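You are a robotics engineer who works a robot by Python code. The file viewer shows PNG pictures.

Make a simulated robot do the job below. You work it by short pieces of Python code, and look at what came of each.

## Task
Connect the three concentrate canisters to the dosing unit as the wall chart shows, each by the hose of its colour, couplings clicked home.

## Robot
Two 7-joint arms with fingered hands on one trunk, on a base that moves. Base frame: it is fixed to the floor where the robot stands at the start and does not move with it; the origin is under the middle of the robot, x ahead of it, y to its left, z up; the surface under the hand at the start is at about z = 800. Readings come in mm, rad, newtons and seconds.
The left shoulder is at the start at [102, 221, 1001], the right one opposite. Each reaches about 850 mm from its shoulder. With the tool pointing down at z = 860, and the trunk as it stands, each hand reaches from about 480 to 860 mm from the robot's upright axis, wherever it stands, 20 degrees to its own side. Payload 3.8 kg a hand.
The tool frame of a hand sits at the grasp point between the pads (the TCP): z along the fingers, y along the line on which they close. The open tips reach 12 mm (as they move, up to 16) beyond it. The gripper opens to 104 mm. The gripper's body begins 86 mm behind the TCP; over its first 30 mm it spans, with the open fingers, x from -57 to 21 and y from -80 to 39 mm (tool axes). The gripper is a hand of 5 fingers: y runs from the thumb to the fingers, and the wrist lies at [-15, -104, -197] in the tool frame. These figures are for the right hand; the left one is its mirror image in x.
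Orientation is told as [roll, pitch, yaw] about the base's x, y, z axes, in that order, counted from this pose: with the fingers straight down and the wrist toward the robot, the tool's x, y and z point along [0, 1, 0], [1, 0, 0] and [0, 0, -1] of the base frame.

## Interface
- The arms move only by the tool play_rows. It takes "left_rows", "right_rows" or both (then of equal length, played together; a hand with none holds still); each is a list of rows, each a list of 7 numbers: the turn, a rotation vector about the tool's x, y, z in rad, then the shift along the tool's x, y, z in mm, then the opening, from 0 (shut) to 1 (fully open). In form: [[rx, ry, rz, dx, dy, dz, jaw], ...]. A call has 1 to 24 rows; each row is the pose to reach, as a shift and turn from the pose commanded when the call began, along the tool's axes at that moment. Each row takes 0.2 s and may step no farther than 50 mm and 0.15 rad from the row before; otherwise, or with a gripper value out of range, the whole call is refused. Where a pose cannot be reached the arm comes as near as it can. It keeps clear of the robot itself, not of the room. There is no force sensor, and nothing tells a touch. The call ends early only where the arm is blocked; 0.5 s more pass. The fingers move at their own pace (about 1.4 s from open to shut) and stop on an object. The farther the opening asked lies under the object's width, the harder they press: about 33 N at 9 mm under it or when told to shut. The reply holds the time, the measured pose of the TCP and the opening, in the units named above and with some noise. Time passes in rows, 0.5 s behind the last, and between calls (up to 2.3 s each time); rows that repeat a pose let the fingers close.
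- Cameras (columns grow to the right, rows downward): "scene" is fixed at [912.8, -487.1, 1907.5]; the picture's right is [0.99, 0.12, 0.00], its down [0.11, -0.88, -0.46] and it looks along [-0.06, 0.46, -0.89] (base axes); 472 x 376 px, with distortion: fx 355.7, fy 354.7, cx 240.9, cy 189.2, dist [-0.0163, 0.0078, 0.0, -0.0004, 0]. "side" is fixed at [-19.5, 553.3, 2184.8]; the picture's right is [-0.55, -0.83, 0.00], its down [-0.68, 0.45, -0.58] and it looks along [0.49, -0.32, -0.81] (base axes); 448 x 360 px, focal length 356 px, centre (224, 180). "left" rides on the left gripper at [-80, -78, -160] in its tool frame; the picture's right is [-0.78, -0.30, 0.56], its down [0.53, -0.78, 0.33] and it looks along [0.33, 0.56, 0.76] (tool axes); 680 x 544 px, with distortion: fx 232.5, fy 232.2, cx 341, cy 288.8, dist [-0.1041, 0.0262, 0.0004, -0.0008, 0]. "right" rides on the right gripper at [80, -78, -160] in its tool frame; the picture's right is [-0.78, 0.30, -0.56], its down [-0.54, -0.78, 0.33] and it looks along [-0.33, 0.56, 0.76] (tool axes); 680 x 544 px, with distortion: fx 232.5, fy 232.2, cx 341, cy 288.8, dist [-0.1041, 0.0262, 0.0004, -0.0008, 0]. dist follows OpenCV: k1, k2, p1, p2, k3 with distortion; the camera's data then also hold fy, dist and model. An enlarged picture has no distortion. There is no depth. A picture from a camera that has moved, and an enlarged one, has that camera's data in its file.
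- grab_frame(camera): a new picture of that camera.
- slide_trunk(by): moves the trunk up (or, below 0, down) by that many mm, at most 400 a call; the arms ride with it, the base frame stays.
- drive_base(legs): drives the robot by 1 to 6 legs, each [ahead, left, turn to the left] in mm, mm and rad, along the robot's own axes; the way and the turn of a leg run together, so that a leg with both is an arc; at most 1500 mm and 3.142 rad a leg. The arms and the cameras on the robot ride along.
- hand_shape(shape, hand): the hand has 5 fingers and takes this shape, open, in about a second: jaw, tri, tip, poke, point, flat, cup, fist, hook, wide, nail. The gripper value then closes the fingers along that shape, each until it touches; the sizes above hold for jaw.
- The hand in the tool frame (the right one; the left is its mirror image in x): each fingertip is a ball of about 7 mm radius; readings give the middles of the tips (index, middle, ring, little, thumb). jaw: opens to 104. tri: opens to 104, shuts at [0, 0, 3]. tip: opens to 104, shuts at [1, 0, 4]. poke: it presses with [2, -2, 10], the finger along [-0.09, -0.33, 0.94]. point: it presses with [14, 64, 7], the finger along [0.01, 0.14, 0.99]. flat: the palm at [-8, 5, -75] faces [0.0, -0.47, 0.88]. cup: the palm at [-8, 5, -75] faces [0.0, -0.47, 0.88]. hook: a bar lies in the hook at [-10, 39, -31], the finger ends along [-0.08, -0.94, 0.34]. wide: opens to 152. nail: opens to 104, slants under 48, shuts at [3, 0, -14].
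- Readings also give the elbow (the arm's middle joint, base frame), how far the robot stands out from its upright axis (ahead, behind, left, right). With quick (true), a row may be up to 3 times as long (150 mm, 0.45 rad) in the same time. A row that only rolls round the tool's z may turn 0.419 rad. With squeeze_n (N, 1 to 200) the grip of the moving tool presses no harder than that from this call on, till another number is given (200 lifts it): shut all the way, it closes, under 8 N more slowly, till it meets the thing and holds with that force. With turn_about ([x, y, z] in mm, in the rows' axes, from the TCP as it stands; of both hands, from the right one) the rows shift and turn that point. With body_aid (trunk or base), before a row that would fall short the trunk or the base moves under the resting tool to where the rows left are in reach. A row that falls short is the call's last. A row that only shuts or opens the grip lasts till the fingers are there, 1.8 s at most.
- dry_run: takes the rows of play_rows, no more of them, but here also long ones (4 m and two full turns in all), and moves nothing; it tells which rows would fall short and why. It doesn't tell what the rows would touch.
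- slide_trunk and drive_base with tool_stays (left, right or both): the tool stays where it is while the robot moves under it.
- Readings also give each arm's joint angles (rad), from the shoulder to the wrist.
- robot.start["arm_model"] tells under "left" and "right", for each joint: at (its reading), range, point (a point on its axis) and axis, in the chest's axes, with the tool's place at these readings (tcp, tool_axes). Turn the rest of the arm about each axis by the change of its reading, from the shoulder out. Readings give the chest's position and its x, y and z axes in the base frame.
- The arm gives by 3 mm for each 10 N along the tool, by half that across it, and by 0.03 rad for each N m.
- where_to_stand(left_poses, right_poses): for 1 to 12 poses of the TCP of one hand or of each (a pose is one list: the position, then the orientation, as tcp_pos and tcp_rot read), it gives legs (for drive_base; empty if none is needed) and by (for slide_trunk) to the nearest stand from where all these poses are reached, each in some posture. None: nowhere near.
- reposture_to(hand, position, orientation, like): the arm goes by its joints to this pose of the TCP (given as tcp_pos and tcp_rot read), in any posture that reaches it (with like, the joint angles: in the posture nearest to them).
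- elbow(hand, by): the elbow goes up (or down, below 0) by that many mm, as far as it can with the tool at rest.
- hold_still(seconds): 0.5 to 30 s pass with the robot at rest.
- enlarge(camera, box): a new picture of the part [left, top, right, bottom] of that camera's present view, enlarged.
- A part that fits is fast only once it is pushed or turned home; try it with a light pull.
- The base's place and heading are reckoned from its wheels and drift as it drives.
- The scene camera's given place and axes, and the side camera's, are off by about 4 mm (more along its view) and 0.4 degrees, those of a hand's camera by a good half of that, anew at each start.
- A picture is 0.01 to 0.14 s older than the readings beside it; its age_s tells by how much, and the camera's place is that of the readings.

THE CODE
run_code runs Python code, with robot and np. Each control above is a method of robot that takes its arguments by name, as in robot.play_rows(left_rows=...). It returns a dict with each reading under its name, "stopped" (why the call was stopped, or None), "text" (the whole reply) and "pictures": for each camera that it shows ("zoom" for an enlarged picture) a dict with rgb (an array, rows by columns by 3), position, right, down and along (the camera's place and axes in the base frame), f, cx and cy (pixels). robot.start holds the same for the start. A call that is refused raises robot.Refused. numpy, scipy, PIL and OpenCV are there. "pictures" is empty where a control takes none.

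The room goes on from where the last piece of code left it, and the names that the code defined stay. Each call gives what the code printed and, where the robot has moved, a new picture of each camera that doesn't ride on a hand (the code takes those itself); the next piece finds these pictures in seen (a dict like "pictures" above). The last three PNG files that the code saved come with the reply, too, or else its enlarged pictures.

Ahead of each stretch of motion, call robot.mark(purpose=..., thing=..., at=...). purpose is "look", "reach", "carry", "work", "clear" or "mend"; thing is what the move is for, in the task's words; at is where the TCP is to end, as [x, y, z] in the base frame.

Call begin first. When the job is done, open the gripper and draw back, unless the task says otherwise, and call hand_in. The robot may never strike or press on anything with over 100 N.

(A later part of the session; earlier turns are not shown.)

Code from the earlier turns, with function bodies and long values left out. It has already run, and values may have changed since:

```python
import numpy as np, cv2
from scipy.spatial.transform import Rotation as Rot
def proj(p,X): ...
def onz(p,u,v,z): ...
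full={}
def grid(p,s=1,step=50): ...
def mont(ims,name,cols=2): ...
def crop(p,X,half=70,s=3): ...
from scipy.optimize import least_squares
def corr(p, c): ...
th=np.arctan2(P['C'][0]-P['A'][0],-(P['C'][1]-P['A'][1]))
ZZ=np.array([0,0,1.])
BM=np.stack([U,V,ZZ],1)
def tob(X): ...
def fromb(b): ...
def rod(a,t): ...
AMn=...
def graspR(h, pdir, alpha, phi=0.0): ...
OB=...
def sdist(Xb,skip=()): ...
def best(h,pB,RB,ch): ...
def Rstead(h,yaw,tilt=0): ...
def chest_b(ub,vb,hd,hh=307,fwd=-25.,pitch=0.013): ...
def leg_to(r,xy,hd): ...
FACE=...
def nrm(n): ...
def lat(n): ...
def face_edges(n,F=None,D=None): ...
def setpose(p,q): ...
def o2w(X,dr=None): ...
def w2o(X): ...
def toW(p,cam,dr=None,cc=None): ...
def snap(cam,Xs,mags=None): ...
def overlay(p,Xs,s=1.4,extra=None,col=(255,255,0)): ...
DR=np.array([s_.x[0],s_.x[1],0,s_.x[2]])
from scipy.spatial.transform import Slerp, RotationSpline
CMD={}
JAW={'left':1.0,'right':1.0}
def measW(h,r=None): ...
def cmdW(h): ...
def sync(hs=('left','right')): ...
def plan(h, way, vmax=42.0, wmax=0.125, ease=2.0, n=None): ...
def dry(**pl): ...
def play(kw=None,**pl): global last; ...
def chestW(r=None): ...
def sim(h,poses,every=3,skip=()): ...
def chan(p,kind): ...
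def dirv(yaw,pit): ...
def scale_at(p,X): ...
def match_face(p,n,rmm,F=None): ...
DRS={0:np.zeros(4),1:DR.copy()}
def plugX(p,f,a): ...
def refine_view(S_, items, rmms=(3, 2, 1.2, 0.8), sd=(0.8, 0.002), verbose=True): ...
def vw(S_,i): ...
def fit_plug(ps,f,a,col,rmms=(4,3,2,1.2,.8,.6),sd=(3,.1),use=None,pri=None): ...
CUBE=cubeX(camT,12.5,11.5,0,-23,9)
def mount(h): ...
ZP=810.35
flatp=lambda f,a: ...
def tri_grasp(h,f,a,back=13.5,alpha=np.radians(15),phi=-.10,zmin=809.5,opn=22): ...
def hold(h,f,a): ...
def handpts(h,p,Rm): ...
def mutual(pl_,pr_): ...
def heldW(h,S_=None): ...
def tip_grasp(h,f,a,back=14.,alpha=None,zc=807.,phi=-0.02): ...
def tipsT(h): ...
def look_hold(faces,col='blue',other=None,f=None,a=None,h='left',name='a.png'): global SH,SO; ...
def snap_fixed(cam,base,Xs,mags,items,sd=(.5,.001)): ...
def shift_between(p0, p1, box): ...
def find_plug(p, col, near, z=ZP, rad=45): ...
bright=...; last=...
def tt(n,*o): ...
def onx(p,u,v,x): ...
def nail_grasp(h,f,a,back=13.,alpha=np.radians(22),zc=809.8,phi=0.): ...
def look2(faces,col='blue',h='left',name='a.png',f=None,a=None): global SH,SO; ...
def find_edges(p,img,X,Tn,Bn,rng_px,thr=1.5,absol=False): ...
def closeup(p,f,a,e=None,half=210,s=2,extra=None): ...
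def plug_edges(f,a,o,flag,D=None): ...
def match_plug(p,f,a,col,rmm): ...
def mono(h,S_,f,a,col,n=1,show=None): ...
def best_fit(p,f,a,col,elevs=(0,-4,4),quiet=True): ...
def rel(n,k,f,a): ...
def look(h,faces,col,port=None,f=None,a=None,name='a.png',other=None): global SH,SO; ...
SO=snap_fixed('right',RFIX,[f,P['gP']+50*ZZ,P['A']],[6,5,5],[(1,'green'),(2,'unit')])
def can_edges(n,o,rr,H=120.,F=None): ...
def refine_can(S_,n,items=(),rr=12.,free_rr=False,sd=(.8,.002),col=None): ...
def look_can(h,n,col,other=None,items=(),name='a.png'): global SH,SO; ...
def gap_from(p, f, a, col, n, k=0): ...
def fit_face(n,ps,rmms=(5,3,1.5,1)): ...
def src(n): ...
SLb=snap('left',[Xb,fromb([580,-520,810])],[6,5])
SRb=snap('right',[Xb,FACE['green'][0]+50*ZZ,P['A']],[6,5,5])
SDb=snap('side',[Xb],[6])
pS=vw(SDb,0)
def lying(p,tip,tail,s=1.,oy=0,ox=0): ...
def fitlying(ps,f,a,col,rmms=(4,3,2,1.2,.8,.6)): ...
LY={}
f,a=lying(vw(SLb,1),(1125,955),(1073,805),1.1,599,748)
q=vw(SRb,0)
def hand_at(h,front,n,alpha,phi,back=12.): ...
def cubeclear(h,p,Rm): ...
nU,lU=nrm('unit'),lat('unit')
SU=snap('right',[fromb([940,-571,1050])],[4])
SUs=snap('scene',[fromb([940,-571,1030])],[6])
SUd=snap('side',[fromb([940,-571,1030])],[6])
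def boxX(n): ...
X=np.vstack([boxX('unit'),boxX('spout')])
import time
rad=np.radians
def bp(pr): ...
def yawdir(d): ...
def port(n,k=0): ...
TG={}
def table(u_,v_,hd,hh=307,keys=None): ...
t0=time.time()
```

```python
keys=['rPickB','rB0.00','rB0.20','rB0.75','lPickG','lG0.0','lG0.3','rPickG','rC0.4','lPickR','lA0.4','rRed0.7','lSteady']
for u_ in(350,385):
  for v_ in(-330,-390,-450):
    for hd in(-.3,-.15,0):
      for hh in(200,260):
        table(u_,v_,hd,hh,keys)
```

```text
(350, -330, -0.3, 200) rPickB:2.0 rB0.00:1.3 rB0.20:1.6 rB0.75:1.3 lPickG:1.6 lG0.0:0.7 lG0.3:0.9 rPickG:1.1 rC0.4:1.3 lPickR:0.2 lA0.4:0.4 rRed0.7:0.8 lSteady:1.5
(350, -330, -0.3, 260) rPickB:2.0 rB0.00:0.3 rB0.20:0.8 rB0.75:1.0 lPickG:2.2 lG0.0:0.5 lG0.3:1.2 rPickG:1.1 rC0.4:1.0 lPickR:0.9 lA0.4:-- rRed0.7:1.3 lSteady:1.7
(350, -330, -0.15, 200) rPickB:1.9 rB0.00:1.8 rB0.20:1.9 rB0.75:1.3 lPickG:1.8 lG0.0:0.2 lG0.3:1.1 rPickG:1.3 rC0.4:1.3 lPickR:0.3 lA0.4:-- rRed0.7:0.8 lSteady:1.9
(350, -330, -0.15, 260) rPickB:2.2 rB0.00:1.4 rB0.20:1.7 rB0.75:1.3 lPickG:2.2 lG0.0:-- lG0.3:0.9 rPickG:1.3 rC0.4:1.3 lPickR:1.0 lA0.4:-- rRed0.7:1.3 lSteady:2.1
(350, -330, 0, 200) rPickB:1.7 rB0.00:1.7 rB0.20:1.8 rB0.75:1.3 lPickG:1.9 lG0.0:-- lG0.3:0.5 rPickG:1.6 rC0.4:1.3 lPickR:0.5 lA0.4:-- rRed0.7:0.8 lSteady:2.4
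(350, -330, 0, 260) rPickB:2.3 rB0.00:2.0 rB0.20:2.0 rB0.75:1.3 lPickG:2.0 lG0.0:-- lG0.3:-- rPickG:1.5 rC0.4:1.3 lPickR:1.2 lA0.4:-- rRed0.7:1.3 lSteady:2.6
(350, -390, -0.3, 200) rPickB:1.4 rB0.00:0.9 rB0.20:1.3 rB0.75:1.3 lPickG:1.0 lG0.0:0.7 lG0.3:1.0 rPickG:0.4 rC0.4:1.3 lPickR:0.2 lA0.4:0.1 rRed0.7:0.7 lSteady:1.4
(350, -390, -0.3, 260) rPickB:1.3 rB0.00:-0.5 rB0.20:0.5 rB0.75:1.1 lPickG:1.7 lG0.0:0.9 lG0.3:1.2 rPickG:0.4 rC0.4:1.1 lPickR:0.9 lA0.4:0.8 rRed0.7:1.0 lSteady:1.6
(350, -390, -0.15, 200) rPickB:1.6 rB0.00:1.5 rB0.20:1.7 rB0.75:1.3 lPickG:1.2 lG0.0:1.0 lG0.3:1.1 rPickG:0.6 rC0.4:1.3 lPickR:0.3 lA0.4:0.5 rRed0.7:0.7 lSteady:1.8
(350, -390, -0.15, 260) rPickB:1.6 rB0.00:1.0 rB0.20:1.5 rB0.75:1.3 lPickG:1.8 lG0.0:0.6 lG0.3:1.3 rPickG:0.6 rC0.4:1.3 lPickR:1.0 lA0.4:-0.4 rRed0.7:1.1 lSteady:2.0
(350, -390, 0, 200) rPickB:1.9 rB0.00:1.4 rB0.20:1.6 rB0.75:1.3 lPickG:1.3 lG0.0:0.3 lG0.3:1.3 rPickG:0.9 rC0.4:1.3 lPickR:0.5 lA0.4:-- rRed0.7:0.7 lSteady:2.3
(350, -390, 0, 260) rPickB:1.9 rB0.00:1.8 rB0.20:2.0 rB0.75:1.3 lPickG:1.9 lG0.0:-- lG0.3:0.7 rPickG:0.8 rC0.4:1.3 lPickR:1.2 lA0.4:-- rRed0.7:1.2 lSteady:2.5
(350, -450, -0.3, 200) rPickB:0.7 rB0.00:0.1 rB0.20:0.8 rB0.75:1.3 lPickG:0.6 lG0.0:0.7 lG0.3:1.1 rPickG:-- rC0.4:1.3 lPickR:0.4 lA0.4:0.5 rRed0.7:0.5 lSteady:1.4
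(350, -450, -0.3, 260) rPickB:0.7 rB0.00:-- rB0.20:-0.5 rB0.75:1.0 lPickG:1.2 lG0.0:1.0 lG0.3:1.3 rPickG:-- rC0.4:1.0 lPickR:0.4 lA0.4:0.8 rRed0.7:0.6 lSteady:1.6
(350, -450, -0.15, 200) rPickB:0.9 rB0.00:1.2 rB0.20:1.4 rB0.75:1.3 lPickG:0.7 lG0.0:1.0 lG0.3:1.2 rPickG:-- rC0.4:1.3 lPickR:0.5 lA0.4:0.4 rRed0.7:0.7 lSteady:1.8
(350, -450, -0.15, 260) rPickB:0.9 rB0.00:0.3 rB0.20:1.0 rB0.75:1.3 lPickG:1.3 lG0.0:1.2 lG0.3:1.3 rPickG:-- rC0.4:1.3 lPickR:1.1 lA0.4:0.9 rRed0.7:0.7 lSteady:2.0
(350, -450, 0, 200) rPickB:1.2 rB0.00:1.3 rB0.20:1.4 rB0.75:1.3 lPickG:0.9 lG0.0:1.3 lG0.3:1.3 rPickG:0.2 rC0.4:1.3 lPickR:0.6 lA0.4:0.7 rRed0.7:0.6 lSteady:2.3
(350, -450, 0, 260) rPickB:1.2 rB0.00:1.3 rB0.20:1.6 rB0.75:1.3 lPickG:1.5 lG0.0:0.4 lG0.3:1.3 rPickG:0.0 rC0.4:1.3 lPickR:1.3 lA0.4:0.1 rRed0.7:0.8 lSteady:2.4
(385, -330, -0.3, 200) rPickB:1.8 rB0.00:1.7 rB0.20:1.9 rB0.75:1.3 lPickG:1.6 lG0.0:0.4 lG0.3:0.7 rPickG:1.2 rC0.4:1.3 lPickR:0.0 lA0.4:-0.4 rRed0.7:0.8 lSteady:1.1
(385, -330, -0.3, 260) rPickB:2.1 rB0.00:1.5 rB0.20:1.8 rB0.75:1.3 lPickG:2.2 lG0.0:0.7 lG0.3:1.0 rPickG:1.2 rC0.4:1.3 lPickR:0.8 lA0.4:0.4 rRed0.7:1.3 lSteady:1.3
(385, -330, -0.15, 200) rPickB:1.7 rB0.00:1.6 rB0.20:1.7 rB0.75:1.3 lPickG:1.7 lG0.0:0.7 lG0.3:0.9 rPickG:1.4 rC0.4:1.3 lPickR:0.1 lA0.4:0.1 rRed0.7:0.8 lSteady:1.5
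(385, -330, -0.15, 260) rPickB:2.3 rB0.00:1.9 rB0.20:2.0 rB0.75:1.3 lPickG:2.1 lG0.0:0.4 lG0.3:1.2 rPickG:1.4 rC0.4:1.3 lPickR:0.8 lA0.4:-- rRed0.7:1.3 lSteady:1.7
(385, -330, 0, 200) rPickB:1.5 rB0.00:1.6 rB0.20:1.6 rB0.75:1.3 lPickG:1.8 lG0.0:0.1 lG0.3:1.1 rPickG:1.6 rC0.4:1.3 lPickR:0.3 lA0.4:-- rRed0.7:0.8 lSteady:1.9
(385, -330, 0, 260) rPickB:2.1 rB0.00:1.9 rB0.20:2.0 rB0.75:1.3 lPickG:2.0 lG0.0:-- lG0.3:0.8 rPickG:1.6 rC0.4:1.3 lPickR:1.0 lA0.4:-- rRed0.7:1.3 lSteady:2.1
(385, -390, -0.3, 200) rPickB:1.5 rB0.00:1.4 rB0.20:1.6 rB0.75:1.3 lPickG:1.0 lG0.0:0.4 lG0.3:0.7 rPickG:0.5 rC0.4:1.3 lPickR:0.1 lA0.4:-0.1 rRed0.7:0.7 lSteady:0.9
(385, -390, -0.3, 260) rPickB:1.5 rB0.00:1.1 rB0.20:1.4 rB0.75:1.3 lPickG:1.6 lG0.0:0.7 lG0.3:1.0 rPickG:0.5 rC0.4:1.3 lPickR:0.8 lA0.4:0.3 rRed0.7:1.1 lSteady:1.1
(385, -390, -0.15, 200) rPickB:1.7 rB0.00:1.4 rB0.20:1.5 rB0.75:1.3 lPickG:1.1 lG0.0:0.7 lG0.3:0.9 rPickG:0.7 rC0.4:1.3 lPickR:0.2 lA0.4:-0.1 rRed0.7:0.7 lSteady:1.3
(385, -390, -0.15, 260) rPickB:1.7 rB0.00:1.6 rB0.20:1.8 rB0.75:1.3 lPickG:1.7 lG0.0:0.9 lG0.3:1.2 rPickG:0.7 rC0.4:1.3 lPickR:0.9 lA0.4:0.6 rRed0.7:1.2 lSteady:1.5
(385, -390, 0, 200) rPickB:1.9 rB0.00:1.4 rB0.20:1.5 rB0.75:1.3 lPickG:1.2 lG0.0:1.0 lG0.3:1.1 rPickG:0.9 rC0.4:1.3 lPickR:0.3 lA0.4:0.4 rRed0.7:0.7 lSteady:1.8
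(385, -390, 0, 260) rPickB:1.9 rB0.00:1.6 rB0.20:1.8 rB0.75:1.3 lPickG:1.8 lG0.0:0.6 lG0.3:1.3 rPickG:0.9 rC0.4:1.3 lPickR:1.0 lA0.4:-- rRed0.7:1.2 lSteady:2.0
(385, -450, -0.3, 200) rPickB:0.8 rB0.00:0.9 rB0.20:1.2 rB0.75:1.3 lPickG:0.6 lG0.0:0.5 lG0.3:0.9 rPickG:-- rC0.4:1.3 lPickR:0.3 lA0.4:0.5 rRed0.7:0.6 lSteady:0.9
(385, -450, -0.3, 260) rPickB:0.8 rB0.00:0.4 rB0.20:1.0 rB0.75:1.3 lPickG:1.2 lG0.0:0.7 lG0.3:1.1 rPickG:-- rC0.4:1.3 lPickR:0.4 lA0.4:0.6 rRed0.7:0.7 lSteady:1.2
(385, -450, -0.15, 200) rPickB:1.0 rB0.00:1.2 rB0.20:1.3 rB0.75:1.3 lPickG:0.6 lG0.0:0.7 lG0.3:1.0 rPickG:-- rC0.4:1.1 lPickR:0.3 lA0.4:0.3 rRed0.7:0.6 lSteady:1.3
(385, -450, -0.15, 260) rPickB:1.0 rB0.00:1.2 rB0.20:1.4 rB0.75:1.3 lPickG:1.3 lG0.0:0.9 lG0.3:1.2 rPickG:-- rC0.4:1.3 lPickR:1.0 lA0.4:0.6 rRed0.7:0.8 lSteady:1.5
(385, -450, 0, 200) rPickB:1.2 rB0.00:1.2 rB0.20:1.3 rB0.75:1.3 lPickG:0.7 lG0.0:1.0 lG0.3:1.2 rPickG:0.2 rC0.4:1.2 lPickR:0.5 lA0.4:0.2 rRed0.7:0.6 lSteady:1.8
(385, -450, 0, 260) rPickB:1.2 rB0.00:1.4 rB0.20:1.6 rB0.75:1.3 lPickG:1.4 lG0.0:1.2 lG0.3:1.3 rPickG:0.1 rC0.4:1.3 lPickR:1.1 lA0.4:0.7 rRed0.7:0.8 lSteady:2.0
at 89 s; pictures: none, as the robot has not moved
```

```python
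ST2=(352,-385,-.13,262)
x,y,h0=last['robot x, y, heading']; b1=tob(o2w([x,y,0])); hd1=h0+DR[3]-th; print(b1,hd1,tob(chestW()[0]))
def predrive(pb,Rb,ST=ST2,dz=-45):
    Rz=rod(ZZ,hd1-ST[2]); p=Rz@(np.array(pb,float)-[ST[0],ST[1],0])+[b1[0],b1[1],-dz]; return fromb(p),BM@Rz@Rb
ch2=chest_b(*ST2)
for pos in([700,-90,1000],[760,-90,1000],[760,-40,1020],[820,-120,1020],[700,0,980],[800,-60,960]):
  for yw,al in((-105,24),(-115,24),(-105,35)):
    Rb=BM.T@graspR('left',yawdir(yw),rad(al)); b=best('left',np.array(pos,float),Rb,ch2)
    t,M=mount('left'); cpos=np.array(pos)+Rb@t; cam=dict(full['left']); cam.update(position=cpos,right=Rb@M[:,0],down=Rb@M[:,1],along=Rb@M[:,2])
    print(pos,yw,al,None if b is None else (round(b[0],1),b[1].round(1)),'cam',cpos.round(),'B px',proj(cam,tob(port('unit'))).round(),'pick px',proj(cam,tob(LY['blueL'][0])).round())
for k in('rPickB','rB0.00','rB0.20','rB0.75','lPickG','lG0.3','rC0.4'):
    h,pr=TG[k]; b=best(h,*bp(pr),ch2); print(k,round(b[0],1),b[1],'elbow',b[3][3].round(),'wrist',b[3][5].round(),b[2])
print(AMn['right']['rng'].T,AMn['left']['rng'].T)
```

```text
[ 336.41 -525.42   -0.06] -0.3021766785497543 [ 312.23 -517.19 1320.94]
[700, -90, 1000] -105 24 (np.float64(0.8), array([ 1. ,  2. , -1.5,  2.3,  2.1, -0.4, -0.2])) cam [ 623.  -78. 1178.] B px [464. 157.] pick px [453. 353.]
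[700, -90, 1000] -115 24 (np.float64(1.1), array([ 0.8,  2. , -1.3,  2.2,  2.4, -0.5, -0.5])) cam [ 626.  -64. 1178.] B px [424. 154.] pick px [446. 340.]
[700, -90, 1000] -105 35 (np.float64(1.2), array([ 1.1,  2. , -1.6,  2.1,  2.4, -0.5, -0.5])) cam [ 632.  -45. 1177.] B px [446. 187.] pick px [428. 366.]
[760, -90, 1000] -105 24 (np.float64(1.4), array([ 0.6,  1.9, -1.1,  2.1,  2.2, -0.4, -0.2])) cam [ 683.  -78. 1178.] B px [485. 166.] pick px [484. 386.]
[760, -90, 1000] -115 24 (np.float64(1.7), array([ 0.6,  1.8, -1. ,  2. ,  2.3, -0.6, -0.5])) cam [ 686.  -64. 1178.] B px [445. 160.] pick px [480. 366.]
[760, -90, 1000] -105 35 (np.float64(1.8), array([-0.3,  0.6,  0.6,  2. ,  1.4, -1.4, -0. ])) cam [ 692.  -45. 1177.] B px [464. 199.] pick px [455. 399.]
[760, -40, 1020] -105 24 (np.float64(1.7), array([ 0.8,  1.9, -1.2,  2. ,  2.3, -0.6, -0.4])) cam [ 683.  -28. 1198.] B px [496. 166.] pick px [503. 368.]
[760, -40, 1020] -115 24 (np.float64(2.1), array([ 1.3,  1.8, -1.6,  1.9,  2.2, -0.8, -0.4])) cam [ 686.  -14. 1198.] B px [455. 159.] pick px [493. 346.]
[760, -40, 1020] -105 35 (np.float64(2.2), array([-0.4,  0.8,  0.7,  1.9,  1.6, -1.3, -0.1])) cam [ 692.    5. 1197.] B px [473. 200.] pick px [471. 383.]
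[820, -120, 1020] -105 24 (np.float64(1.8), array([ 0.3,  1.7, -0.6,  2. ,  1.9, -0.6,  0.1])) cam [ 743. -108. 1198.] B px [497. 191.] pick px [498. 439.]
[820, -120, 1020] -115 24 (np.float64(2.2), array([ 0. ,  0.9,  0.2,  1.9,  1.4, -1.3, -0. ])) cam [ 746.  -94. 1198.] B px [459. 182.] pick px [501. 414.]
[820, -120, 1020] -105 35 (np.float64(2.2), array([-0. ,  0.8,  0.3,  1.9,  1.4, -1.3,  0.1])) cam [ 752.  -75. 1197.] B px [472. 222.] pick px [465. 450.]
[700, 0, 980] -105 24 (np.float64(1.7), array([ 1.2,  2. , -1.7,  2. ,  2.3, -0.6, -0.6])) cam [ 623.   12. 1158.] B px [491. 134.] pick px [499. 314.]
[700, 0, 980] -115 24 (np.float64(1.8), array([ 1.4,  2. , -1.8,  1.9,  2.3, -0.8, -0.7])) cam [ 626.   26. 1158.] B px [445. 131.] pick px [481. 296.]
[700, 0, 980] -105 35 (np.float64(0.9), array([-0.4,  0.6,  0.8,  1.9,  1.6, -1.5, -0.3])) cam [ 632.   45. 1157.] B px [470. 172.] pick px [471. 332.]
[800, -60, 960] -105 24 (np.float64(2.2), array([ 0.8,  1.7, -1.2,  1.8,  2.2, -0.5, -0.3])) cam [ 723.  -48. 1138.] B px [516. 150.] pick px [538. 393.]
[800, -60, 960] -115 24 (np.float64(2.1), array([ 1.5,  1.6, -1.9,  1.7,  2.2, -0.7, -0.5])) cam [ 726.  -34. 1138.] B px [471. 143.] pick px [530. 362.]
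[800, -60, 960] -105 35 (np.float64(2.2), array([-0.2,  0.8,  0.4,  1.7,  1.6, -1.2, -0.2])) cam [ 732.  -15. 1137.] B px [492. 189.] pick px [504. 406.]
rPickB 1.7 [ 0.44  0.1  -1.56  1.61 -0.3  -1.21  1.96] elbow [ 459. -622. 1008.] wrist [ 524. -302.  965.] (np.float64(85.45029629268151), 'bench')
rB0.00 1.2 [ 0.85  0.06 -1.14  0.86 -0.06 -1.4   2.54] elbow [ 564. -626. 1089.] wrist [ 837. -466.  997.] (np.float64(55.9911859570135), 'unit')
rB0.20 1.6 [ 0.78  0.13 -0.96  0.99 -0.01 -1.34  2.48] elbow [ 550. -646. 1076.] wrist [ 837. -497. 1014.] (np.float64(49.962042360452756), 'spout')
rB0.75 1.3 [ 0.96  0.43 -1.29  1.12  0.81 -0.94  2.6 ] elbow [ 554. -732. 1121.] wrist [ 837. -592. 1029.] (np.float64(31.255298302712887), 'spout')
lPickG 1.9 [-0.4   0.17 -0.9   1.95 -0.66 -0.93  1.31] elbow [ 300. -129. 1000.] wrist [ 466. -412.  970.] (np.float64(94.33852675206137), 'bench')
lG0.3 1.3 [ 0.93  0.18 -1.14  0.96  0.43 -1.51  2.61] elbow [ 637. -174. 1109.] wrist [ 872. -395. 1042.] (np.float64(32.939089909568), 'green')
rC0.4 1.3 [ 0.97  0.46 -1.31  1.11  0.54 -1.11  2.59] elbow [ 552. -738. 1124.] wrist [ 837. -605. 1026.] (np.float64(32.32838058679708), 'blue')
[[-1.15 -0.4  -2.57  0.03 -2.86 -2.01 -3.  ]
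 [ 2.97  2.57  2.57  2.51  2.86  2.01  3.  ]] [[-1.15 -0.4  -2.57  0.03 -2.86 -2.01 -3.  ]
 [ 2.97  2.57  2.57  2.51  2.86  2.01  3.  ]]
at 89 s; pictures: none, as the robot has not moved
```

```python
nB,lB=nrm('blue'),lat('blue')
pl0,Rl0=cmdW('left'); pr0,Rr0=cmdW('right')
pLp,RLp=predrive([765,-105,1000],BM.T@graspR('left',yawdir(-110),rad(30)))
Rpk=TG['rPickB'][1][1]
pRp,RRp=predrive([690,-450,1010],BM.T@Slerp([0,1],Rot.from_matrix([Rr0,Rpk]))(.72).as_matrix())
print(tob(pl0),tob(pLp),tob(pr0),tob(pRp))
sl=Slerp([0,1],Rot.from_matrix([Rl0,RLp])); sr=Slerp([0,1],Rot.from_matrix([Rr0,RRp]))
def planfrom(h,start,way,**k):
    sv=CMD[h],JAW[h]; CMD[h]=(w2o(start[0]),rod(ZZ,-DR[3])@start[1]); JAW[h]=start[2]
    try: return plan(h,way,**k)
    finally: CMD[h],JAW[h]=sv
hl=[(pl0+3*nB,Rl0,0.),(pl0+3*nB,Rl0,.3)]; hr=[(pr0,Rr0,.61),(pr0,Rr0,.86)]
L_=planfrom('left',hl[-1],[(pl0-6*nB-28*Rl0[:,2],Rl0,.3),(fromb([690,-700,935]),sl(.08).as_matrix(),.3),(fromb([700,-520,1030]),sl(.5).as_matrix(),.3),(pLp,RLp,.3)],n=20)
R1=planfrom('right',hr[-1],[(pr0+45*ZZ,Rr0,.86),(pr0+85*ZZ,sr(.03).as_matrix(),.86),(fromb([780,-715,1055]),sr(.35).as_matrix(),.86),(pRp,RRp,.86)],n=20,ease=4)
sim('left',L_,3,skip=('bench',)); sim('right',R1,3,skip=('bench',))
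print([mutual(a_[:2],b_[:2])[0] for a_,b_ in zip(L_,R1)])
r=dry(left=hl+L_,right=hr+R1)
```

```text
[ 740.94 -725.02  840.48] [ 791.27 -320.32 1045.  ] [ 828.44 -738.42  949.86] [ 658.27 -647.37 1055.  ]
0 [ 739. -721.  848.] e0.0 q [ 0.8  -0.09 -1.29  1.06  0.48 -1.69  3.  ] lim0.00 elb [ 600. -433. 1123.] arm 33 blue hand (-3, 'blue', 0)
3 [ 690. -698.  940.] e0.0 q [ 0.75  0.08 -1.26  1.62  0.42 -1.98  2.96] lim0.02 elb [ 609. -383. 1110.] arm 111 red hand (48, 'blue', 0)
6 [ 692. -631.  994.] e0.0 q [ 0.8   0.42 -1.28  2.08  0.45 -1.96  2.72] lim0.05 elb [ 638. -288. 1131.] arm 119 red hand (68, 'blue', 0)
9 [ 698. -540. 1027.] e0.0 q [ 0.8   0.94 -1.24  2.46  0.49 -1.64  2.41] lim0.05 elb [ 620. -152. 1190.] arm 175 redcap hand (123, 'red', 9)
10 [ 701. -513. 1031.] e4.8 q [ 0.77  1.11 -1.2   2.51  0.51 -1.47  2.28] lim0.00 elb [ 599. -114. 1216.] arm 188 red hand (107, 'red', 9)
11 [ 705. -488. 1034.] e16.5 q [ 0.7   1.27 -1.12  2.51  0.56 -1.25  2.12] lim0.00 elb [ 574.  -84. 1242.] arm 171 red hand (92, 'red', 7)
12 [ 712. -464. 1037.] e16.5 q [ 0.63  1.45 -1.05  2.51  0.62 -1.01  1.97] lim0.00 elb [ 546.  -58. 1279.] arm 159 redcap hand (78, 'red', 7)
13 [ 722. -439. 1039.] e4.9 q [ 0.59  1.62 -1.03  2.51  0.68 -0.77  1.84] lim0.00 elb [ 520.  -44. 1320.] arm 154 redcap hand (67, 'redcap', 7)
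15 [ 746. -391. 1043.] e0.0 q [ 0.51  1.82 -0.98  2.37  1.09 -0.37  1.25] lim0.14 elb [ 494.  -40. 1370.] arm 145 redcap hand (51, 'redcap', 7)
18 [ 787. -326. 1045.] e0.0 q [ 0.66  1.78 -1.1   2.03  2.31 -0.49 -0.29] lim0.48 elb [ 492.  -37. 1357.] arm 157 redcap hand (45, 'redcap', 2)
19 [ 791. -320. 1045.] e0.0 q [ 0.68  1.77 -1.11  1.99  2.35 -0.53 -0.36] lim0.51 elb [ 493.  -37. 1354.] arm 155 shelf hand (45, 'redcap', 2)
0 [ 828. -738.  954.] e0.0 q [ 0.88  0.22 -0.66  0.97  1.24 -1.48 -1.32] lim0.53 elb [ 496. -853. 1151.] arm 89 bluecap hand (-27, 'blue', 0)
1 [ 828. -738.  967.] e0.0 q [ 0.89  0.22 -0.65  1.    1.24 -1.5  -1.3 ] lim0.51 elb [ 496. -856. 1153.] arm 101 bluecap hand (-14, 'blue', 0)
2 [ 828. -738.  987.] e0.0 q [ 0.9   0.24 -0.64  1.04  1.25 -1.53 -1.26] lim0.47 elb [ 497. -860. 1158.] arm 120 bluecap hand (-14, 'bluecap', 0)
3 [ 828. -738. 1017.] e0.0 q [ 0.92  0.25 -0.63  1.1   1.26 -1.57 -1.19] lim0.43 elb [ 499. -865. 1164.] arm 148 bluecap hand (16, 'bluecap', 0)
6 [ 808. -729. 1051.] e0.0 q [ 0.81  0.33 -0.55  1.39  1.24 -1.53 -0.82] lim0.47 elb [ 470. -882. 1143.] arm 176 bluecap hand (50, 'bluecap', 2)
9 [ 768. -709. 1055.] e0.0 q [ 0.61  0.42 -0.49  1.73  1.14 -1.44 -0.43] lim0.57 elb [ 420. -893. 1110.] arm 179 bluecap hand (57, 'bluecap', 1)
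12 [ 729. -688. 1055.] e0.0 q [ 0.42  0.47 -0.45  2.01  0.97 -1.37 -0.04] lim0.50 elb [ 371. -894. 1086.] arm 192 blue hand (75, 'blue', 1)
15 [ 688. -665. 1055.] e0.0 q [ 0.22  0.48 -0.44  2.27  0.7  -1.36  0.34] lim0.24 elb [ 325. -881. 1066.] arm 214 blue hand (92, 'blue', 1)
18 [ 660. -648. 1055.] e0.0 q [ 0.1   0.45 -0.47  2.41  0.49 -1.4   0.56] lim0.10 elb [ 296. -865. 1055.] arm 208 side hand (113, 'blue', 1)
19 [ 658. -647. 1055.] e0.0 q [ 0.09  0.45 -0.48  2.42  0.48 -1.4   0.57] lim0.09 elb [ 294. -864. 1055.] arm 208 side hand (114, 'blue', 1)
[10, 30, 60, 64, 75, 83, 96, 113, 134, 151, 163, 176, 190, 206, 224, 244, 266, 290, 308, 315]
dry: [22, 22] left hand would fall short: row 13, 14, 15, 16, 17, 18, 19 (row 13: joint 4 at its end (1 is at the shoulder); short by 6.0 mm and 0.017 rad; another posture of the arm reaches the last pose; with body_aid the robot looks for a place from which the rows are in reach)
left fingertips at the last pose, as now bent (base frame): [[858.0, 45.0, 1057.0], [849.0, 79.0, 1090.0], [848.0, 96.0, 1088.0], [847.0, 109.0, 1086.0], [834.0, 48.0, 1059.0]]
right fingertips at the last pose, as now bent (base frame): [[921.0, -277.0, 1059.0], [924.0, -292.0, 1049.0], [931.0, -307.0, 1048.0], [944.0, -325.0, 1063.0], [817.0, -336.0, 1048.0]]
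at 89 s; pictures: scene, side
```

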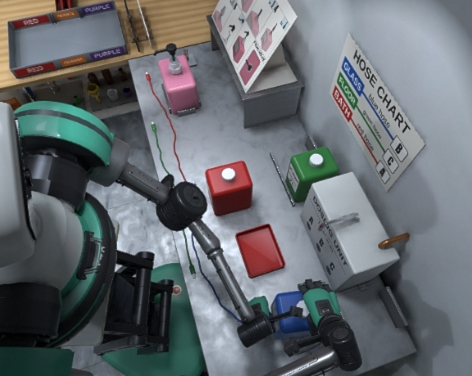

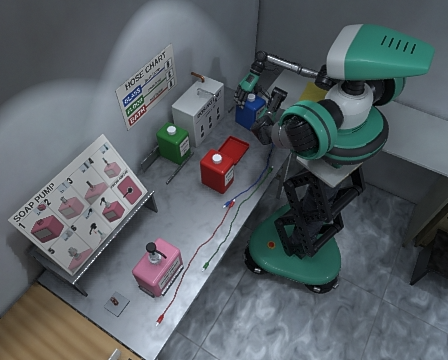

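```python
pLp,RLp=predrive([800,-115,1000],BM.T@graspR('left',yawdir(-108),rad(30)))
pRp,RRp=predrive([735,-460,1012],BM.T@Slerp([0,1],Rot.from_matrix([Rr0,Rpk]))(.72).as_matrix())
sl=Slerp([0,1],Rot.from_matrix([Rl0,RLp])); sr=Slerp([0,1],Rot.from_matrix([Rr0,RRp]))
L_=planfrom('left',hl[-1],[(pl0-6*nB-28*Rl0[:,2],sl(.005).as_matrix(),.3),(fromb([705,-685,925]),sl(.10).as_matrix(),.3),(fromb([770,-520,1020]),sl(.5).as_matrix(),.3),(pLp,RLp,.3)],n=19)
R1=planfrom('right',hr[-1],[(pr0+45*ZZ,Rr0,.86),(pr0+85*ZZ,sr(.03).as_matrix(),.86),(fromb([790,-722,1055]),sr(.35).as_matrix(),.86),(pRp,RRp,.86)],n=19,ease=4)
sim('left',L_,3,skip=('bench',)); sim('right',R1[4:],5,skip=('bench',))
print([mutual(a_[:2],b_[:2])[0] for a_,b_ in zip(L_,R1)])
r=dry(left=hl+L_,right=hr+R1)
if 'every row' in r['text'] and 'short' not in r['text']:
    robot.mark(purpose='clear',thing='blue hose coupling and blue canister',at=[float(a) for a in w2o(pLp)])
    r=play(left=hl+L_,right=hr+R1); RFIX=None; sync()
```

```text
0 [ 739. -722.  849.] e0.0 q [ 0.8  -0.09 -1.29  1.06  0.48 -1.69  3.  ] lim0.00 elb [ 600. -433. 1123.] arm 33 blue hand (-2, 'blue', 0)
3 [ 706. -675.  936.] e0.0 q [ 0.77  0.19 -1.28  1.7   0.43 -1.93  2.91] lim0.08 elb [ 621. -353. 1113.] arm 106 red hand (35, 'blue', 0)
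6 [ 734. -599.  990.] e0.0 q [ 0.83  0.59 -1.26  2.1   0.48 -1.8   2.6 ] lim0.20 elb [ 643. -243. 1151.] arm 129 redcap hand (70, 'blue', 2)
9 [ 770. -519. 1020.] e0.0 q [ 0.84  1.05 -1.19  2.3   0.58 -1.38  2.2 ] lim0.21 elb [ 612. -127. 1215.] arm 177 red hand (102, 'red', 9)
12 [ 793. -448. 1034.] e0.0 q [ 0.82  1.44 -1.16  2.29  0.8  -0.84  1.71] lim0.22 elb [ 553.  -61. 1285.] arm 142 redcap hand (68, 'red', 7)
15 [ 813. -380. 1043.] e0.0 q [ 0.82  1.63 -1.17  2.11  1.53 -0.48  0.68] lim0.41 elb [ 517.  -43. 1322.] arm 142 redcap hand (60, 'red', 1)
18 [ 824. -336. 1045.] e0.0 q [ 0.85  1.65 -1.2   1.92  2.16 -0.57 -0.16] lim0.60 elb [ 514.  -41. 1325.] arm 151 shelf hand (58, 'redcap', 2)
0 [ 827. -738. 1040.] e0.0 q [ 0.92  0.27 -0.6   1.18  1.27 -1.58 -1.07] lim0.43 elb [ 495. -871. 1164.] arm 170 bluecap hand (40, 'bluecap', 2)
5 [ 776. -715. 1056.] e0.0 q [ 0.62  0.42 -0.49  1.71  1.13 -1.42 -0.4 ] lim0.59 elb [ 421. -894. 1111.] arm 179 bluecap hand (55, 'bluecap', 1)
10 [ 723. -681. 1057.] e0.0 q [ 0.32  0.46 -0.44  2.13  0.77 -1.35  0.27] lim0.38 elb [ 352. -884. 1074.] arm 198 blue hand (77, 'blue', 1)
14 [ 701. -665. 1057.] e0.0 q [ 0.21  0.43 -0.46  2.27  0.56 -1.39  0.53] lim0.24 elb [ 328. -868. 1060.] arm 212 side hand (87, 'blue', 1)
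[11, 31, 60, 77, 91, 103, 115, 132, 144, 161, 180, 199, 218, 237, 256, 275, 294, 308, 313]
dry: [21, 21] every row is in reach
left fingertips at the last pose, as now bent (base frame): [[894.0, 45.0, 1057.0], [884.0, 78.0, 1090.0], [883.0, 96.0, 1088.0], [882.0, 109.0, 1086.0], [870.0, 47.0, 1059.0]]
right fingertips at the last pose, as now bent (base frame): [[967.0, -275.0, 1061.0], [970.0, -290.0, 1051.0], [977.0, -304.0, 1050.0], [990.0, -323.0, 1065.0], [863.0, -334.0, 1050.0]]
left t 95.1 bench [ 820.26 -337.97 1045.94] err [-3.79 -1.8   0.94] rot err mrad [1.04 2.84 3.16] w 31.7 q [0.826, 1.655, -1.176, 1.93, 2.15, -0.564, -0.143] elbow [ 511.11  -40.97 1327.34]
right t 95.1 bench [ 702.84 -665.13 1055.44] err [ 1.94 -0.2  -1.56] rot err mrad [-0.39 -2.65  1.26] w 132.3 q [0.222, 0.433, -0.463, 2.262, 0.565, -1.375, 0.529] elbow [ 328.04 -868.21 1061.04]
chest [498.0, -336.3, 1319.9] [0.9912, 0.132, -0.013] ["left joints allow a turn about the tool's z of: [2.793, 0.0]", "right joints allow a turn about the tool's z of: [0.873, -3.665]"]
at 95 s; pictures: scene, side
```

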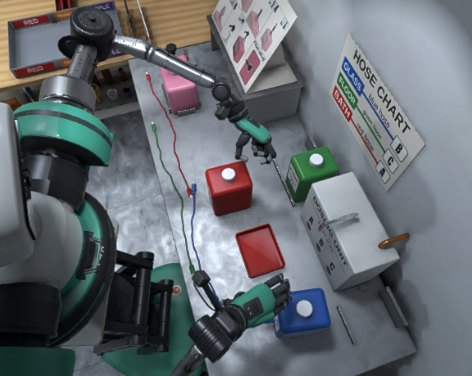

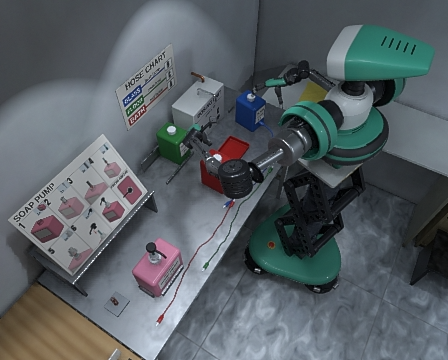

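```python
c=FACE['blue'][0]
SR=snap('right',[c+10*ZZ,c+55*ZZ,FACE['unit'][0]],[6,2.5,3]); SD=snap('side',[c+20*ZZ],[6]); SL=snap('left',[c+20*ZZ,FACE['unit'][0],FACE['green'][0]+50*ZZ],[6,3,3])
Fb=fit_face('blue',[vw(SD,0),vw(SR,1)]); FACE['blue']=Fb; print(tob(Fb[0]),np.degrees(Fb[1]-th))
allf=np.vstack([face_edges(n)[0] for n in FACE])
mont([grid(bright(vw(SR,0),1.4),1.1),overlay(bright(vw(SR,-1),1.4),allf,1.1),overlay(vw(SD,0),allf,1.6),overlay(bright(vw(SL,-1),1.4),allf,1.1)],'a.png')
```

```text
blue moved (in,left) [ 0.25 -0.94] deg -0.32 n 121 med 0.28
[ 752.64 -724.94  852.42] -10.865487479907456
at 95 s; pictures: a.png
```

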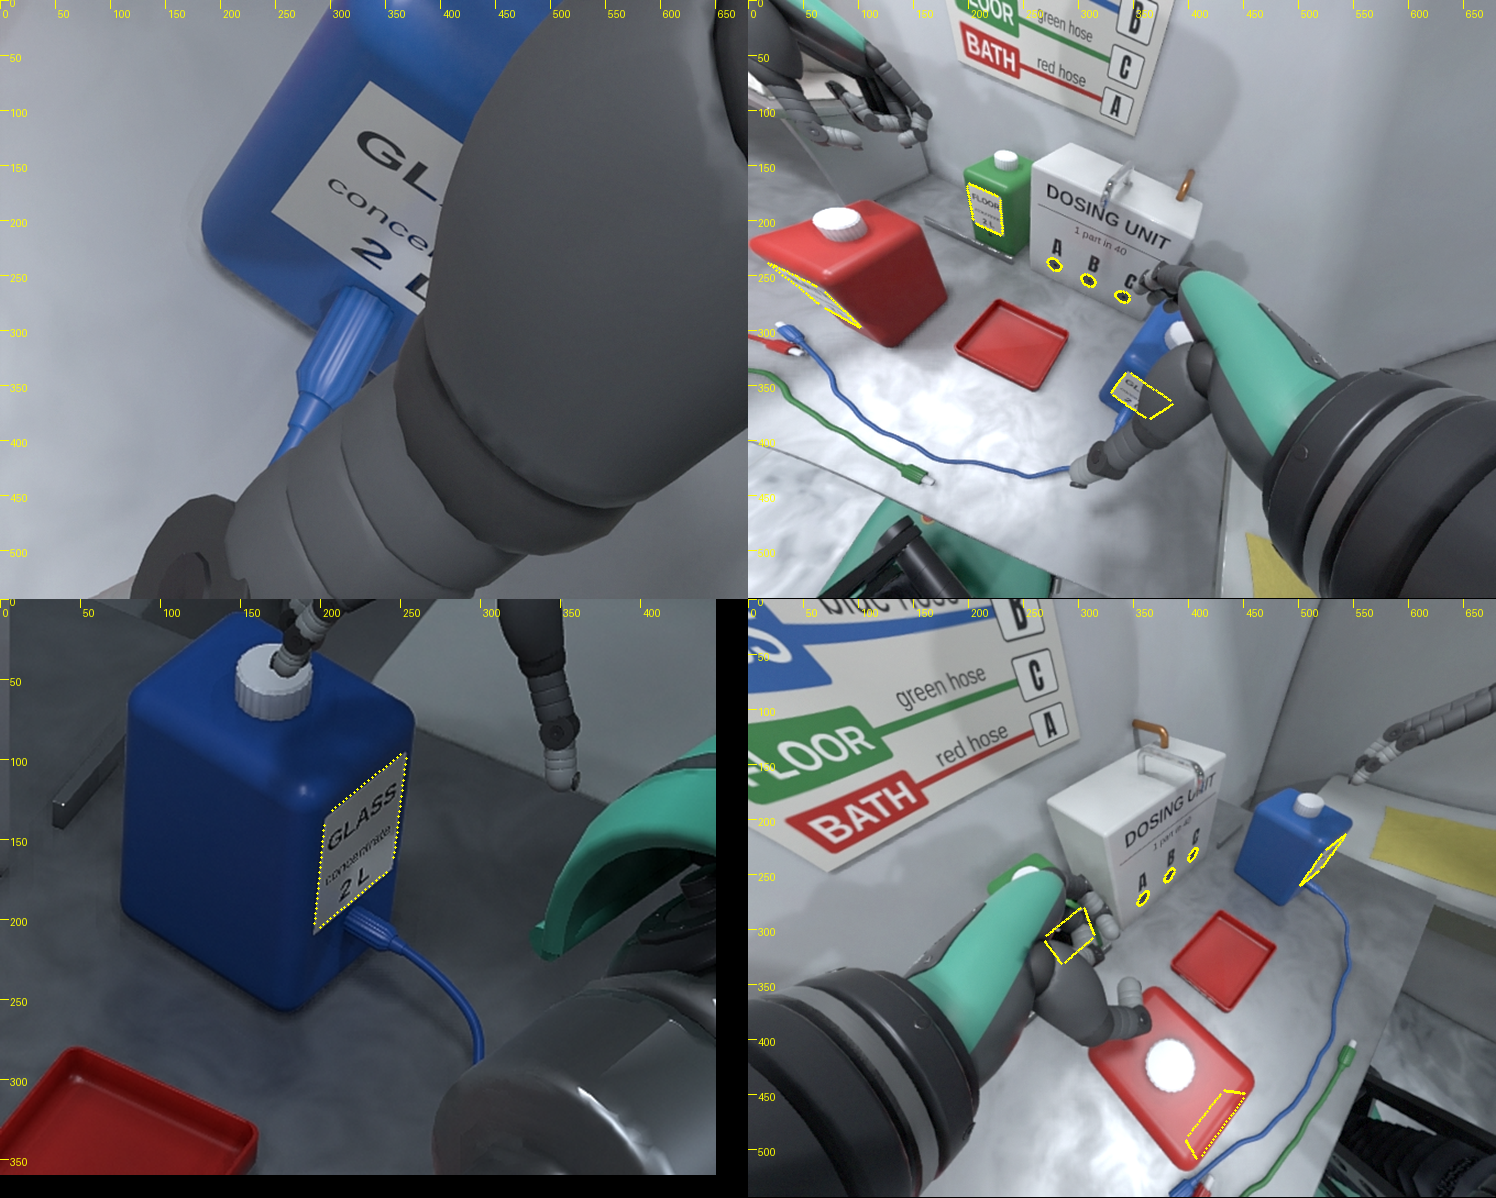

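```python
SH=snap('right',[measW('left')[0]+20*ZZ],[6]); q=vw(SH,0)
p,Rm=measW('left'); tp=p+np.array(last['left_fingertips'])@Rm.T
overlay(bright(q,1.5),tp,2).save('b.png'); Qcurl=(q,p,Rm)
leg=leg_to(last,w2o(fromb([ST2[0],ST2[1],0])),th+ST2[2]-DR[3]); print(leg)
robot.mark(purpose='reach',thing='free coupling of the blue hose',at=[float(a) for a in w2o(TG['rPickB'][1][0])])
last=robot.drive_base(legs=[leg]); print(last['stopped']); print(last['text'])
x,y,h0=last['robot x, y, heading']; print(tob(o2w([x,y,0])),h0+DR[3]-th,tob(measW('left')[0]),tob(measW('right')[0]))
if not last['stopped']:
    last=robot.slide_trunk(by=-44); print(last['stopped'],last['chest position'],last['chest axes'])
    last=robot.hand_shape(shape='nail',hand='right'); JAW['right']=1.; print(last['right_fingertips'])
sync(); print(tob(measW('left')[0]),tob(measW('right')[0]))
```

```text
[-14.604722367342461, 140.61036694879147, 0.17217667854975427]
None
time_s: 97.1
left_tcp_pos: [773.3, 227.9, 1045.2]
left_tcp_rot: [-0.527, 0.004, 0.117]
left_gripper_width: 31.7
left_shape: nail
left_fingertips: [[-1.7, 21.9, -13.4], [9.5, -3.8, -47.3], [25.1, -6.9, -55.3], [37.3, -7.6, -61.9], [-1.7, -23.0, -14.2]]
left_joint angles: [0.826, 1.653, -1.176, 1.932, 2.145, -0.562, -0.138]
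left_elbow: [351.3, 299.7, 1325.1]
right_tcp_pos: [862.2, -107.2, 1055.3]
right_tcp_rot: [0.347, -0.084, 0.652]
right_gripper_width: 132.3
right_shape: wide
right_fingertips: [[6.2, 71.5, -5.9], [-11.0, 73.3, -5.1], [-26.8, 72.5, -7.9], [-42.8, 68.5, -28.1], [0.0, -73.1, -6.0]]
right_joint angles: [0.22, 0.435, -0.463, 2.262, 0.565, -1.374, 0.527]
right_elbow: [669.0, -488.8, 1059.1]
trunk travel left (down, up): [-390.0, 67.0]
robot x, y, heading: [478.3, -201.3, 0.296]
stands out: [484.0, 354.0, 576.0, 397.0]
chest position: [453.1, -205.3, 1321.0]
chest axes: [[0.9558, 0.2936, -0.0127], [-0.2937, 0.9559, -0.0015], [0.0117, 0.0052, 0.9999]]
[ 349.62 -386.16   -0.06] -0.1381766785497543 [ 797.8  -120.88 1045.14] [ 737.48 -462.28 1055.24]
None [459.3, -205.9, 1276.9] [[0.9555, 0.2933, -0.0321], [-0.2934, 0.956, -0.0002], [0.0306, 0.0096, 0.9995]]
[[0.7, 59.2, 2.1], [-7.9, -2.7, -41.3], [-24.9, -7.0, -50.3], [-36.9, -8.6, -56.0], [0.7, -60.2, 0.8]]
[ 798.52 -121.21  999.94] [ 736.5  -465.35 1010.84]
at 99 s; pictures: scene, side, b.png
```

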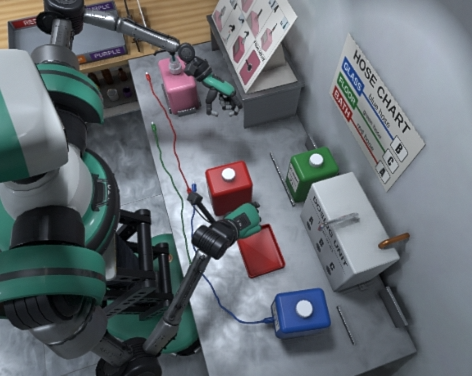

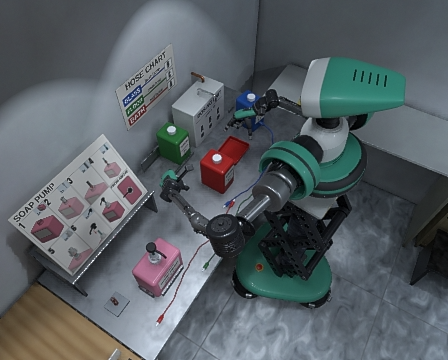

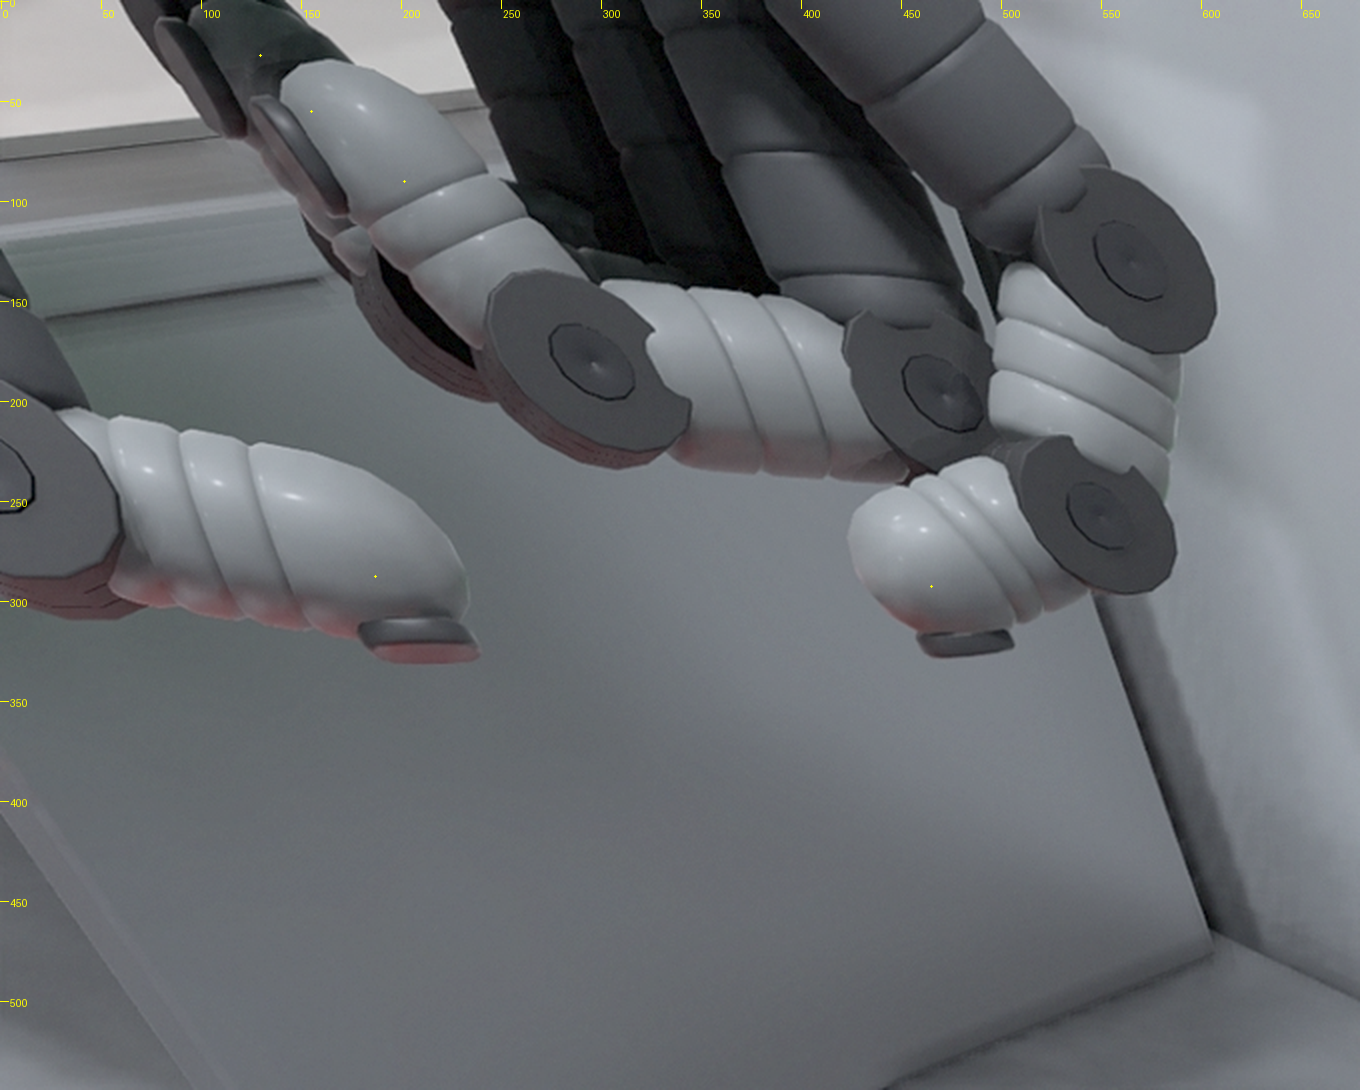

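```python
def inview(cam,X,m=20):
    p=toW(full[cam],cam); c=(X-p['position']); u,v=proj(p,X); return c@p['along']>0.35*np.linalg.norm(c) and m<u<680-m and m<v<544-m
SL=snap('left',[FACE['unit'][0],FACE['blue'][0]+55*ZZ,FACE['green'][0]+55*ZZ,FACE['red'][0]+55*ZZ],[5,6,3.5,4])
SR=snap('right',[FACE['unit'][0],FACE['blue'][0]+55*ZZ,FACE['green'][0]+55*ZZ,FACE['red'][0]+55*ZZ],[3,4,4,3])
allf=np.vstack([face_edges(n)[0] for n in FACE])
mont([overlay(bright(vw(S_,i),1.3),allf,.62) for S_ in(SL,SR) for i in(-1,0,1,2,3)],'a.png',4)
```

```text
at 103 s; pictures: a.png
```

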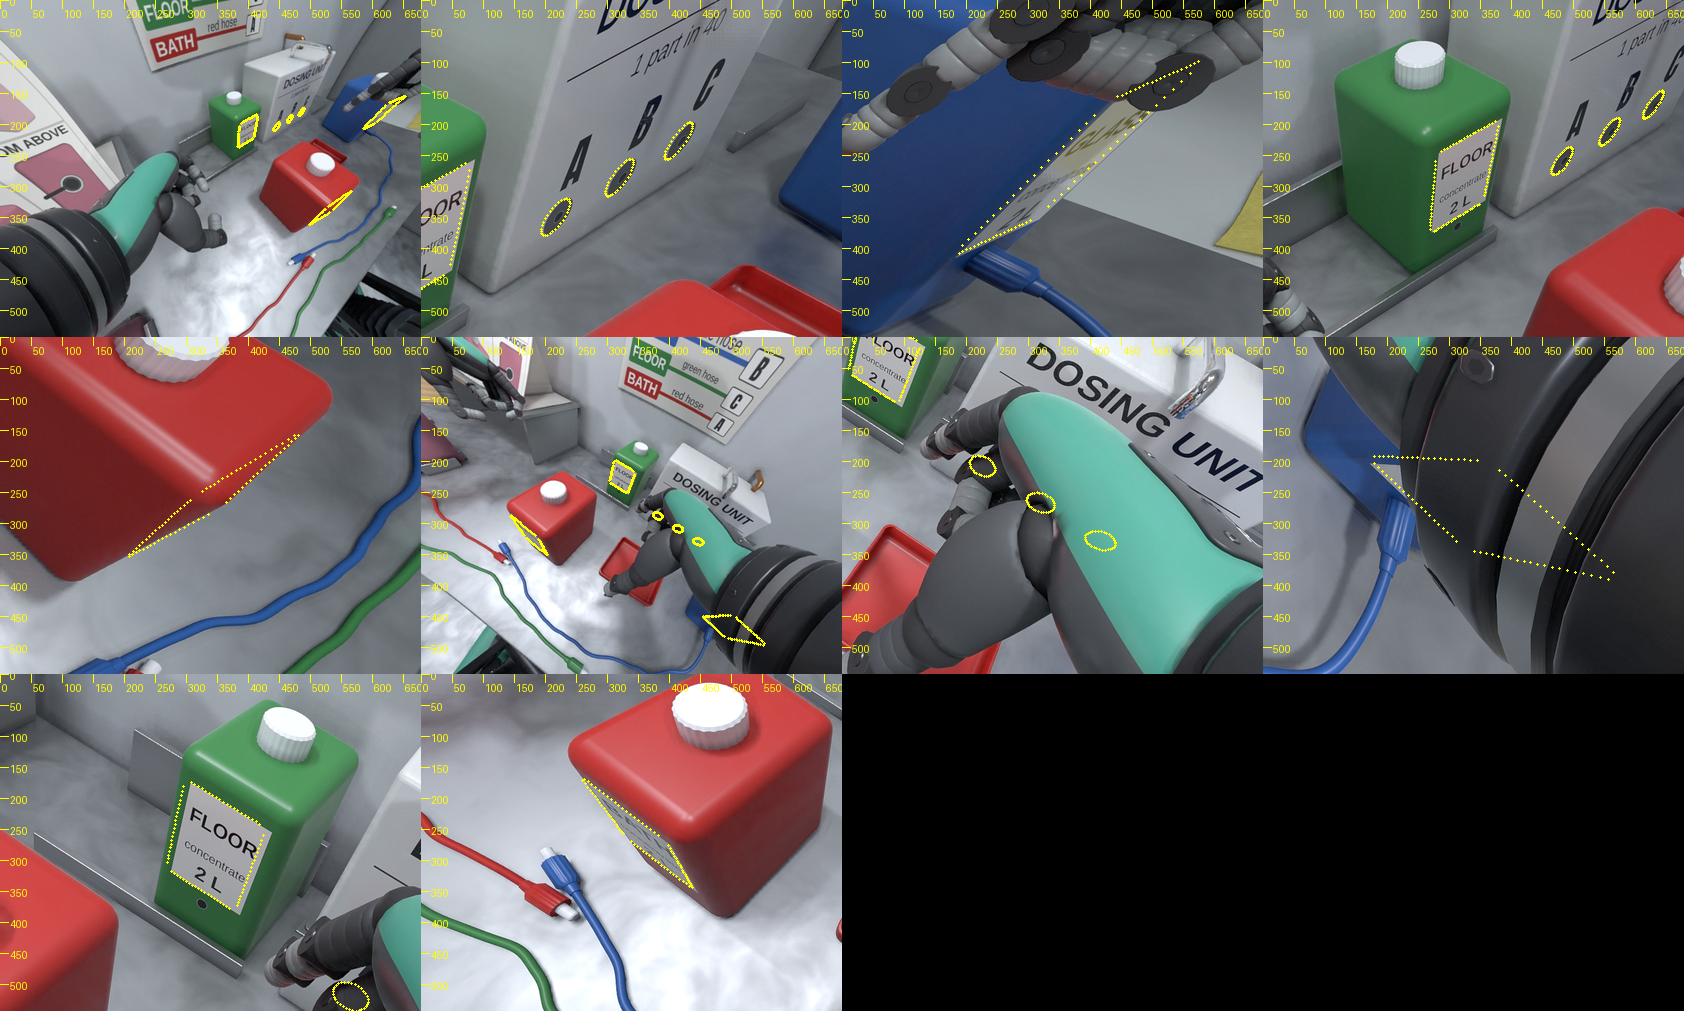

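```python
def lycol(n): return {'b':'blue','r':'red','g':'green'}[n[0]]
def fit_dr(vs,rmms=(7,5,3,2,1.2,.8),fixdr=False,sde=(.6,.0015)):
    global DR
    x=np.r_[DR,np.zeros(6*len(vs))]; sd=np.r_[([1e-3]*3+[1e-6]) if fixdr else [20,20,.4,.03],np.tile([sde[0]]*3+[sde[1]]*3,len(vs))]; x0=x.copy()
    def pose(j,x): S_=vs[j][0]; return corr(toW(dict(S_['rep']),S_['cam'],x[:4]),x[4+6*j:10+6*j])
    for rmm in rmms:
        M=[]
        for j,(S_,items) in enumerate(vs):
            q=pose(j,x)
            for i,n in items:
                pic=S_['zs'][i]; chan(pic,'min')
                if n in LY: chan(pic,lycol(n))
                p=setpose(pic,q)
                if n in LY: fl,uv,nn,ok=match_plug(p,*LY[n],lycol(n),rmm); X=plug_edges(*LY[n],p['position'],fl)[0]; sc=scale_at(p,LY[n][0])
                else: uv,nn,ok=match_face(p,n,rmm); X=face_edges(n)[0]; sc=scale_at(p,FACE[n][0])
                if ok.sum()>5: M.append((j,{k:pic[k] for k in pic if k in('f','fy','cx','cy','dist')},X[ok],uv[ok],nn[ok],np.hypot(.6,.15/sc),n))
        def parts(x):
            qs=[pose(j,x) for j in range(len(vs))]; return [((proj(setpose(pic,qs[j]),X)-uv)*nn).sum(1)/s for j,pic,X,uv,nn,s,n in M]
        s=least_squares(lambda x:np.concatenate(parts(x)+[2.5*(x-x0)/sd]),x,x_scale=sd,loss='soft_l1' if rmm>2.5 else 'cauchy',f_scale=2.5); x=s.x
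    DR=x[:4].copy(); print('DR',DR*[1,1,1,1000],[(m[6],len(m[2]),round(float(np.median(np.abs(r))),1)) for m,r in zip(M,parts(x))])
    for j,(S_,items) in enumerate(vs): S_['pose']=pose(j,x); print('  ',S_['cam'],x[4+6*j:7+6*j],1000*x[7+6*j:10+6*j])
SL=snap('left',[FACE['unit'][0],FACE['blue'][0]+55*ZZ,FACE['green'][0]+55*ZZ,LY['blueL'][0],LY['greenR'][0]],[5,6,3.5,6,6])
SR=snap('right',[FACE['green'][0]+55*ZZ,FACE['red'][0]+55*ZZ,LY['blueL'][0],LY['greenR'][0]],[4,4,6,6])
fit_dr([(SL,[(0,'unit'),(2,'green'),(3,'blueL'),(3,'redR'),(4,'greenR')]),(SR,[(0,'green'),(1,'red'),(2,'blueL'),(2,'redR'),(3,'greenR')])]); DRS[2]=DR.copy()
def allX(p): return np.vstack([face_edges(n)[0] for n in FACE]+[plugX(p,*LY[k]) for k in LY])
mont([overlay(bright(vw(S_,i),1.3),allX(vw(S_,i)),.62) for S_,ii in((SL,(0,2,3,4)),(SR,(0,1,2,3))) for i in ii],'a.png',4)
```

```text
DR [ 1.7   0.35 -0.11  5.88] [('unit', 96, 0.4), ('green', 80, 0.3), ('blueL', 70, 1.5), ('redR', 72, 0.7), ('greenR', 59, 1.0), ('green', 80, 0.3), ('red', 80, 0.9), ('blueL', 59, 1.5), ('redR', 83, 0.9), ('greenR', 56, 0.4)]
   left [ 0.17 -0.16 -0.16] [-0.17  0.52  0.1 ]
   right [-1.63  0.04  0.68] [ 4.25 -0.95  0.33]
at 106 s; pictures: a.png
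```

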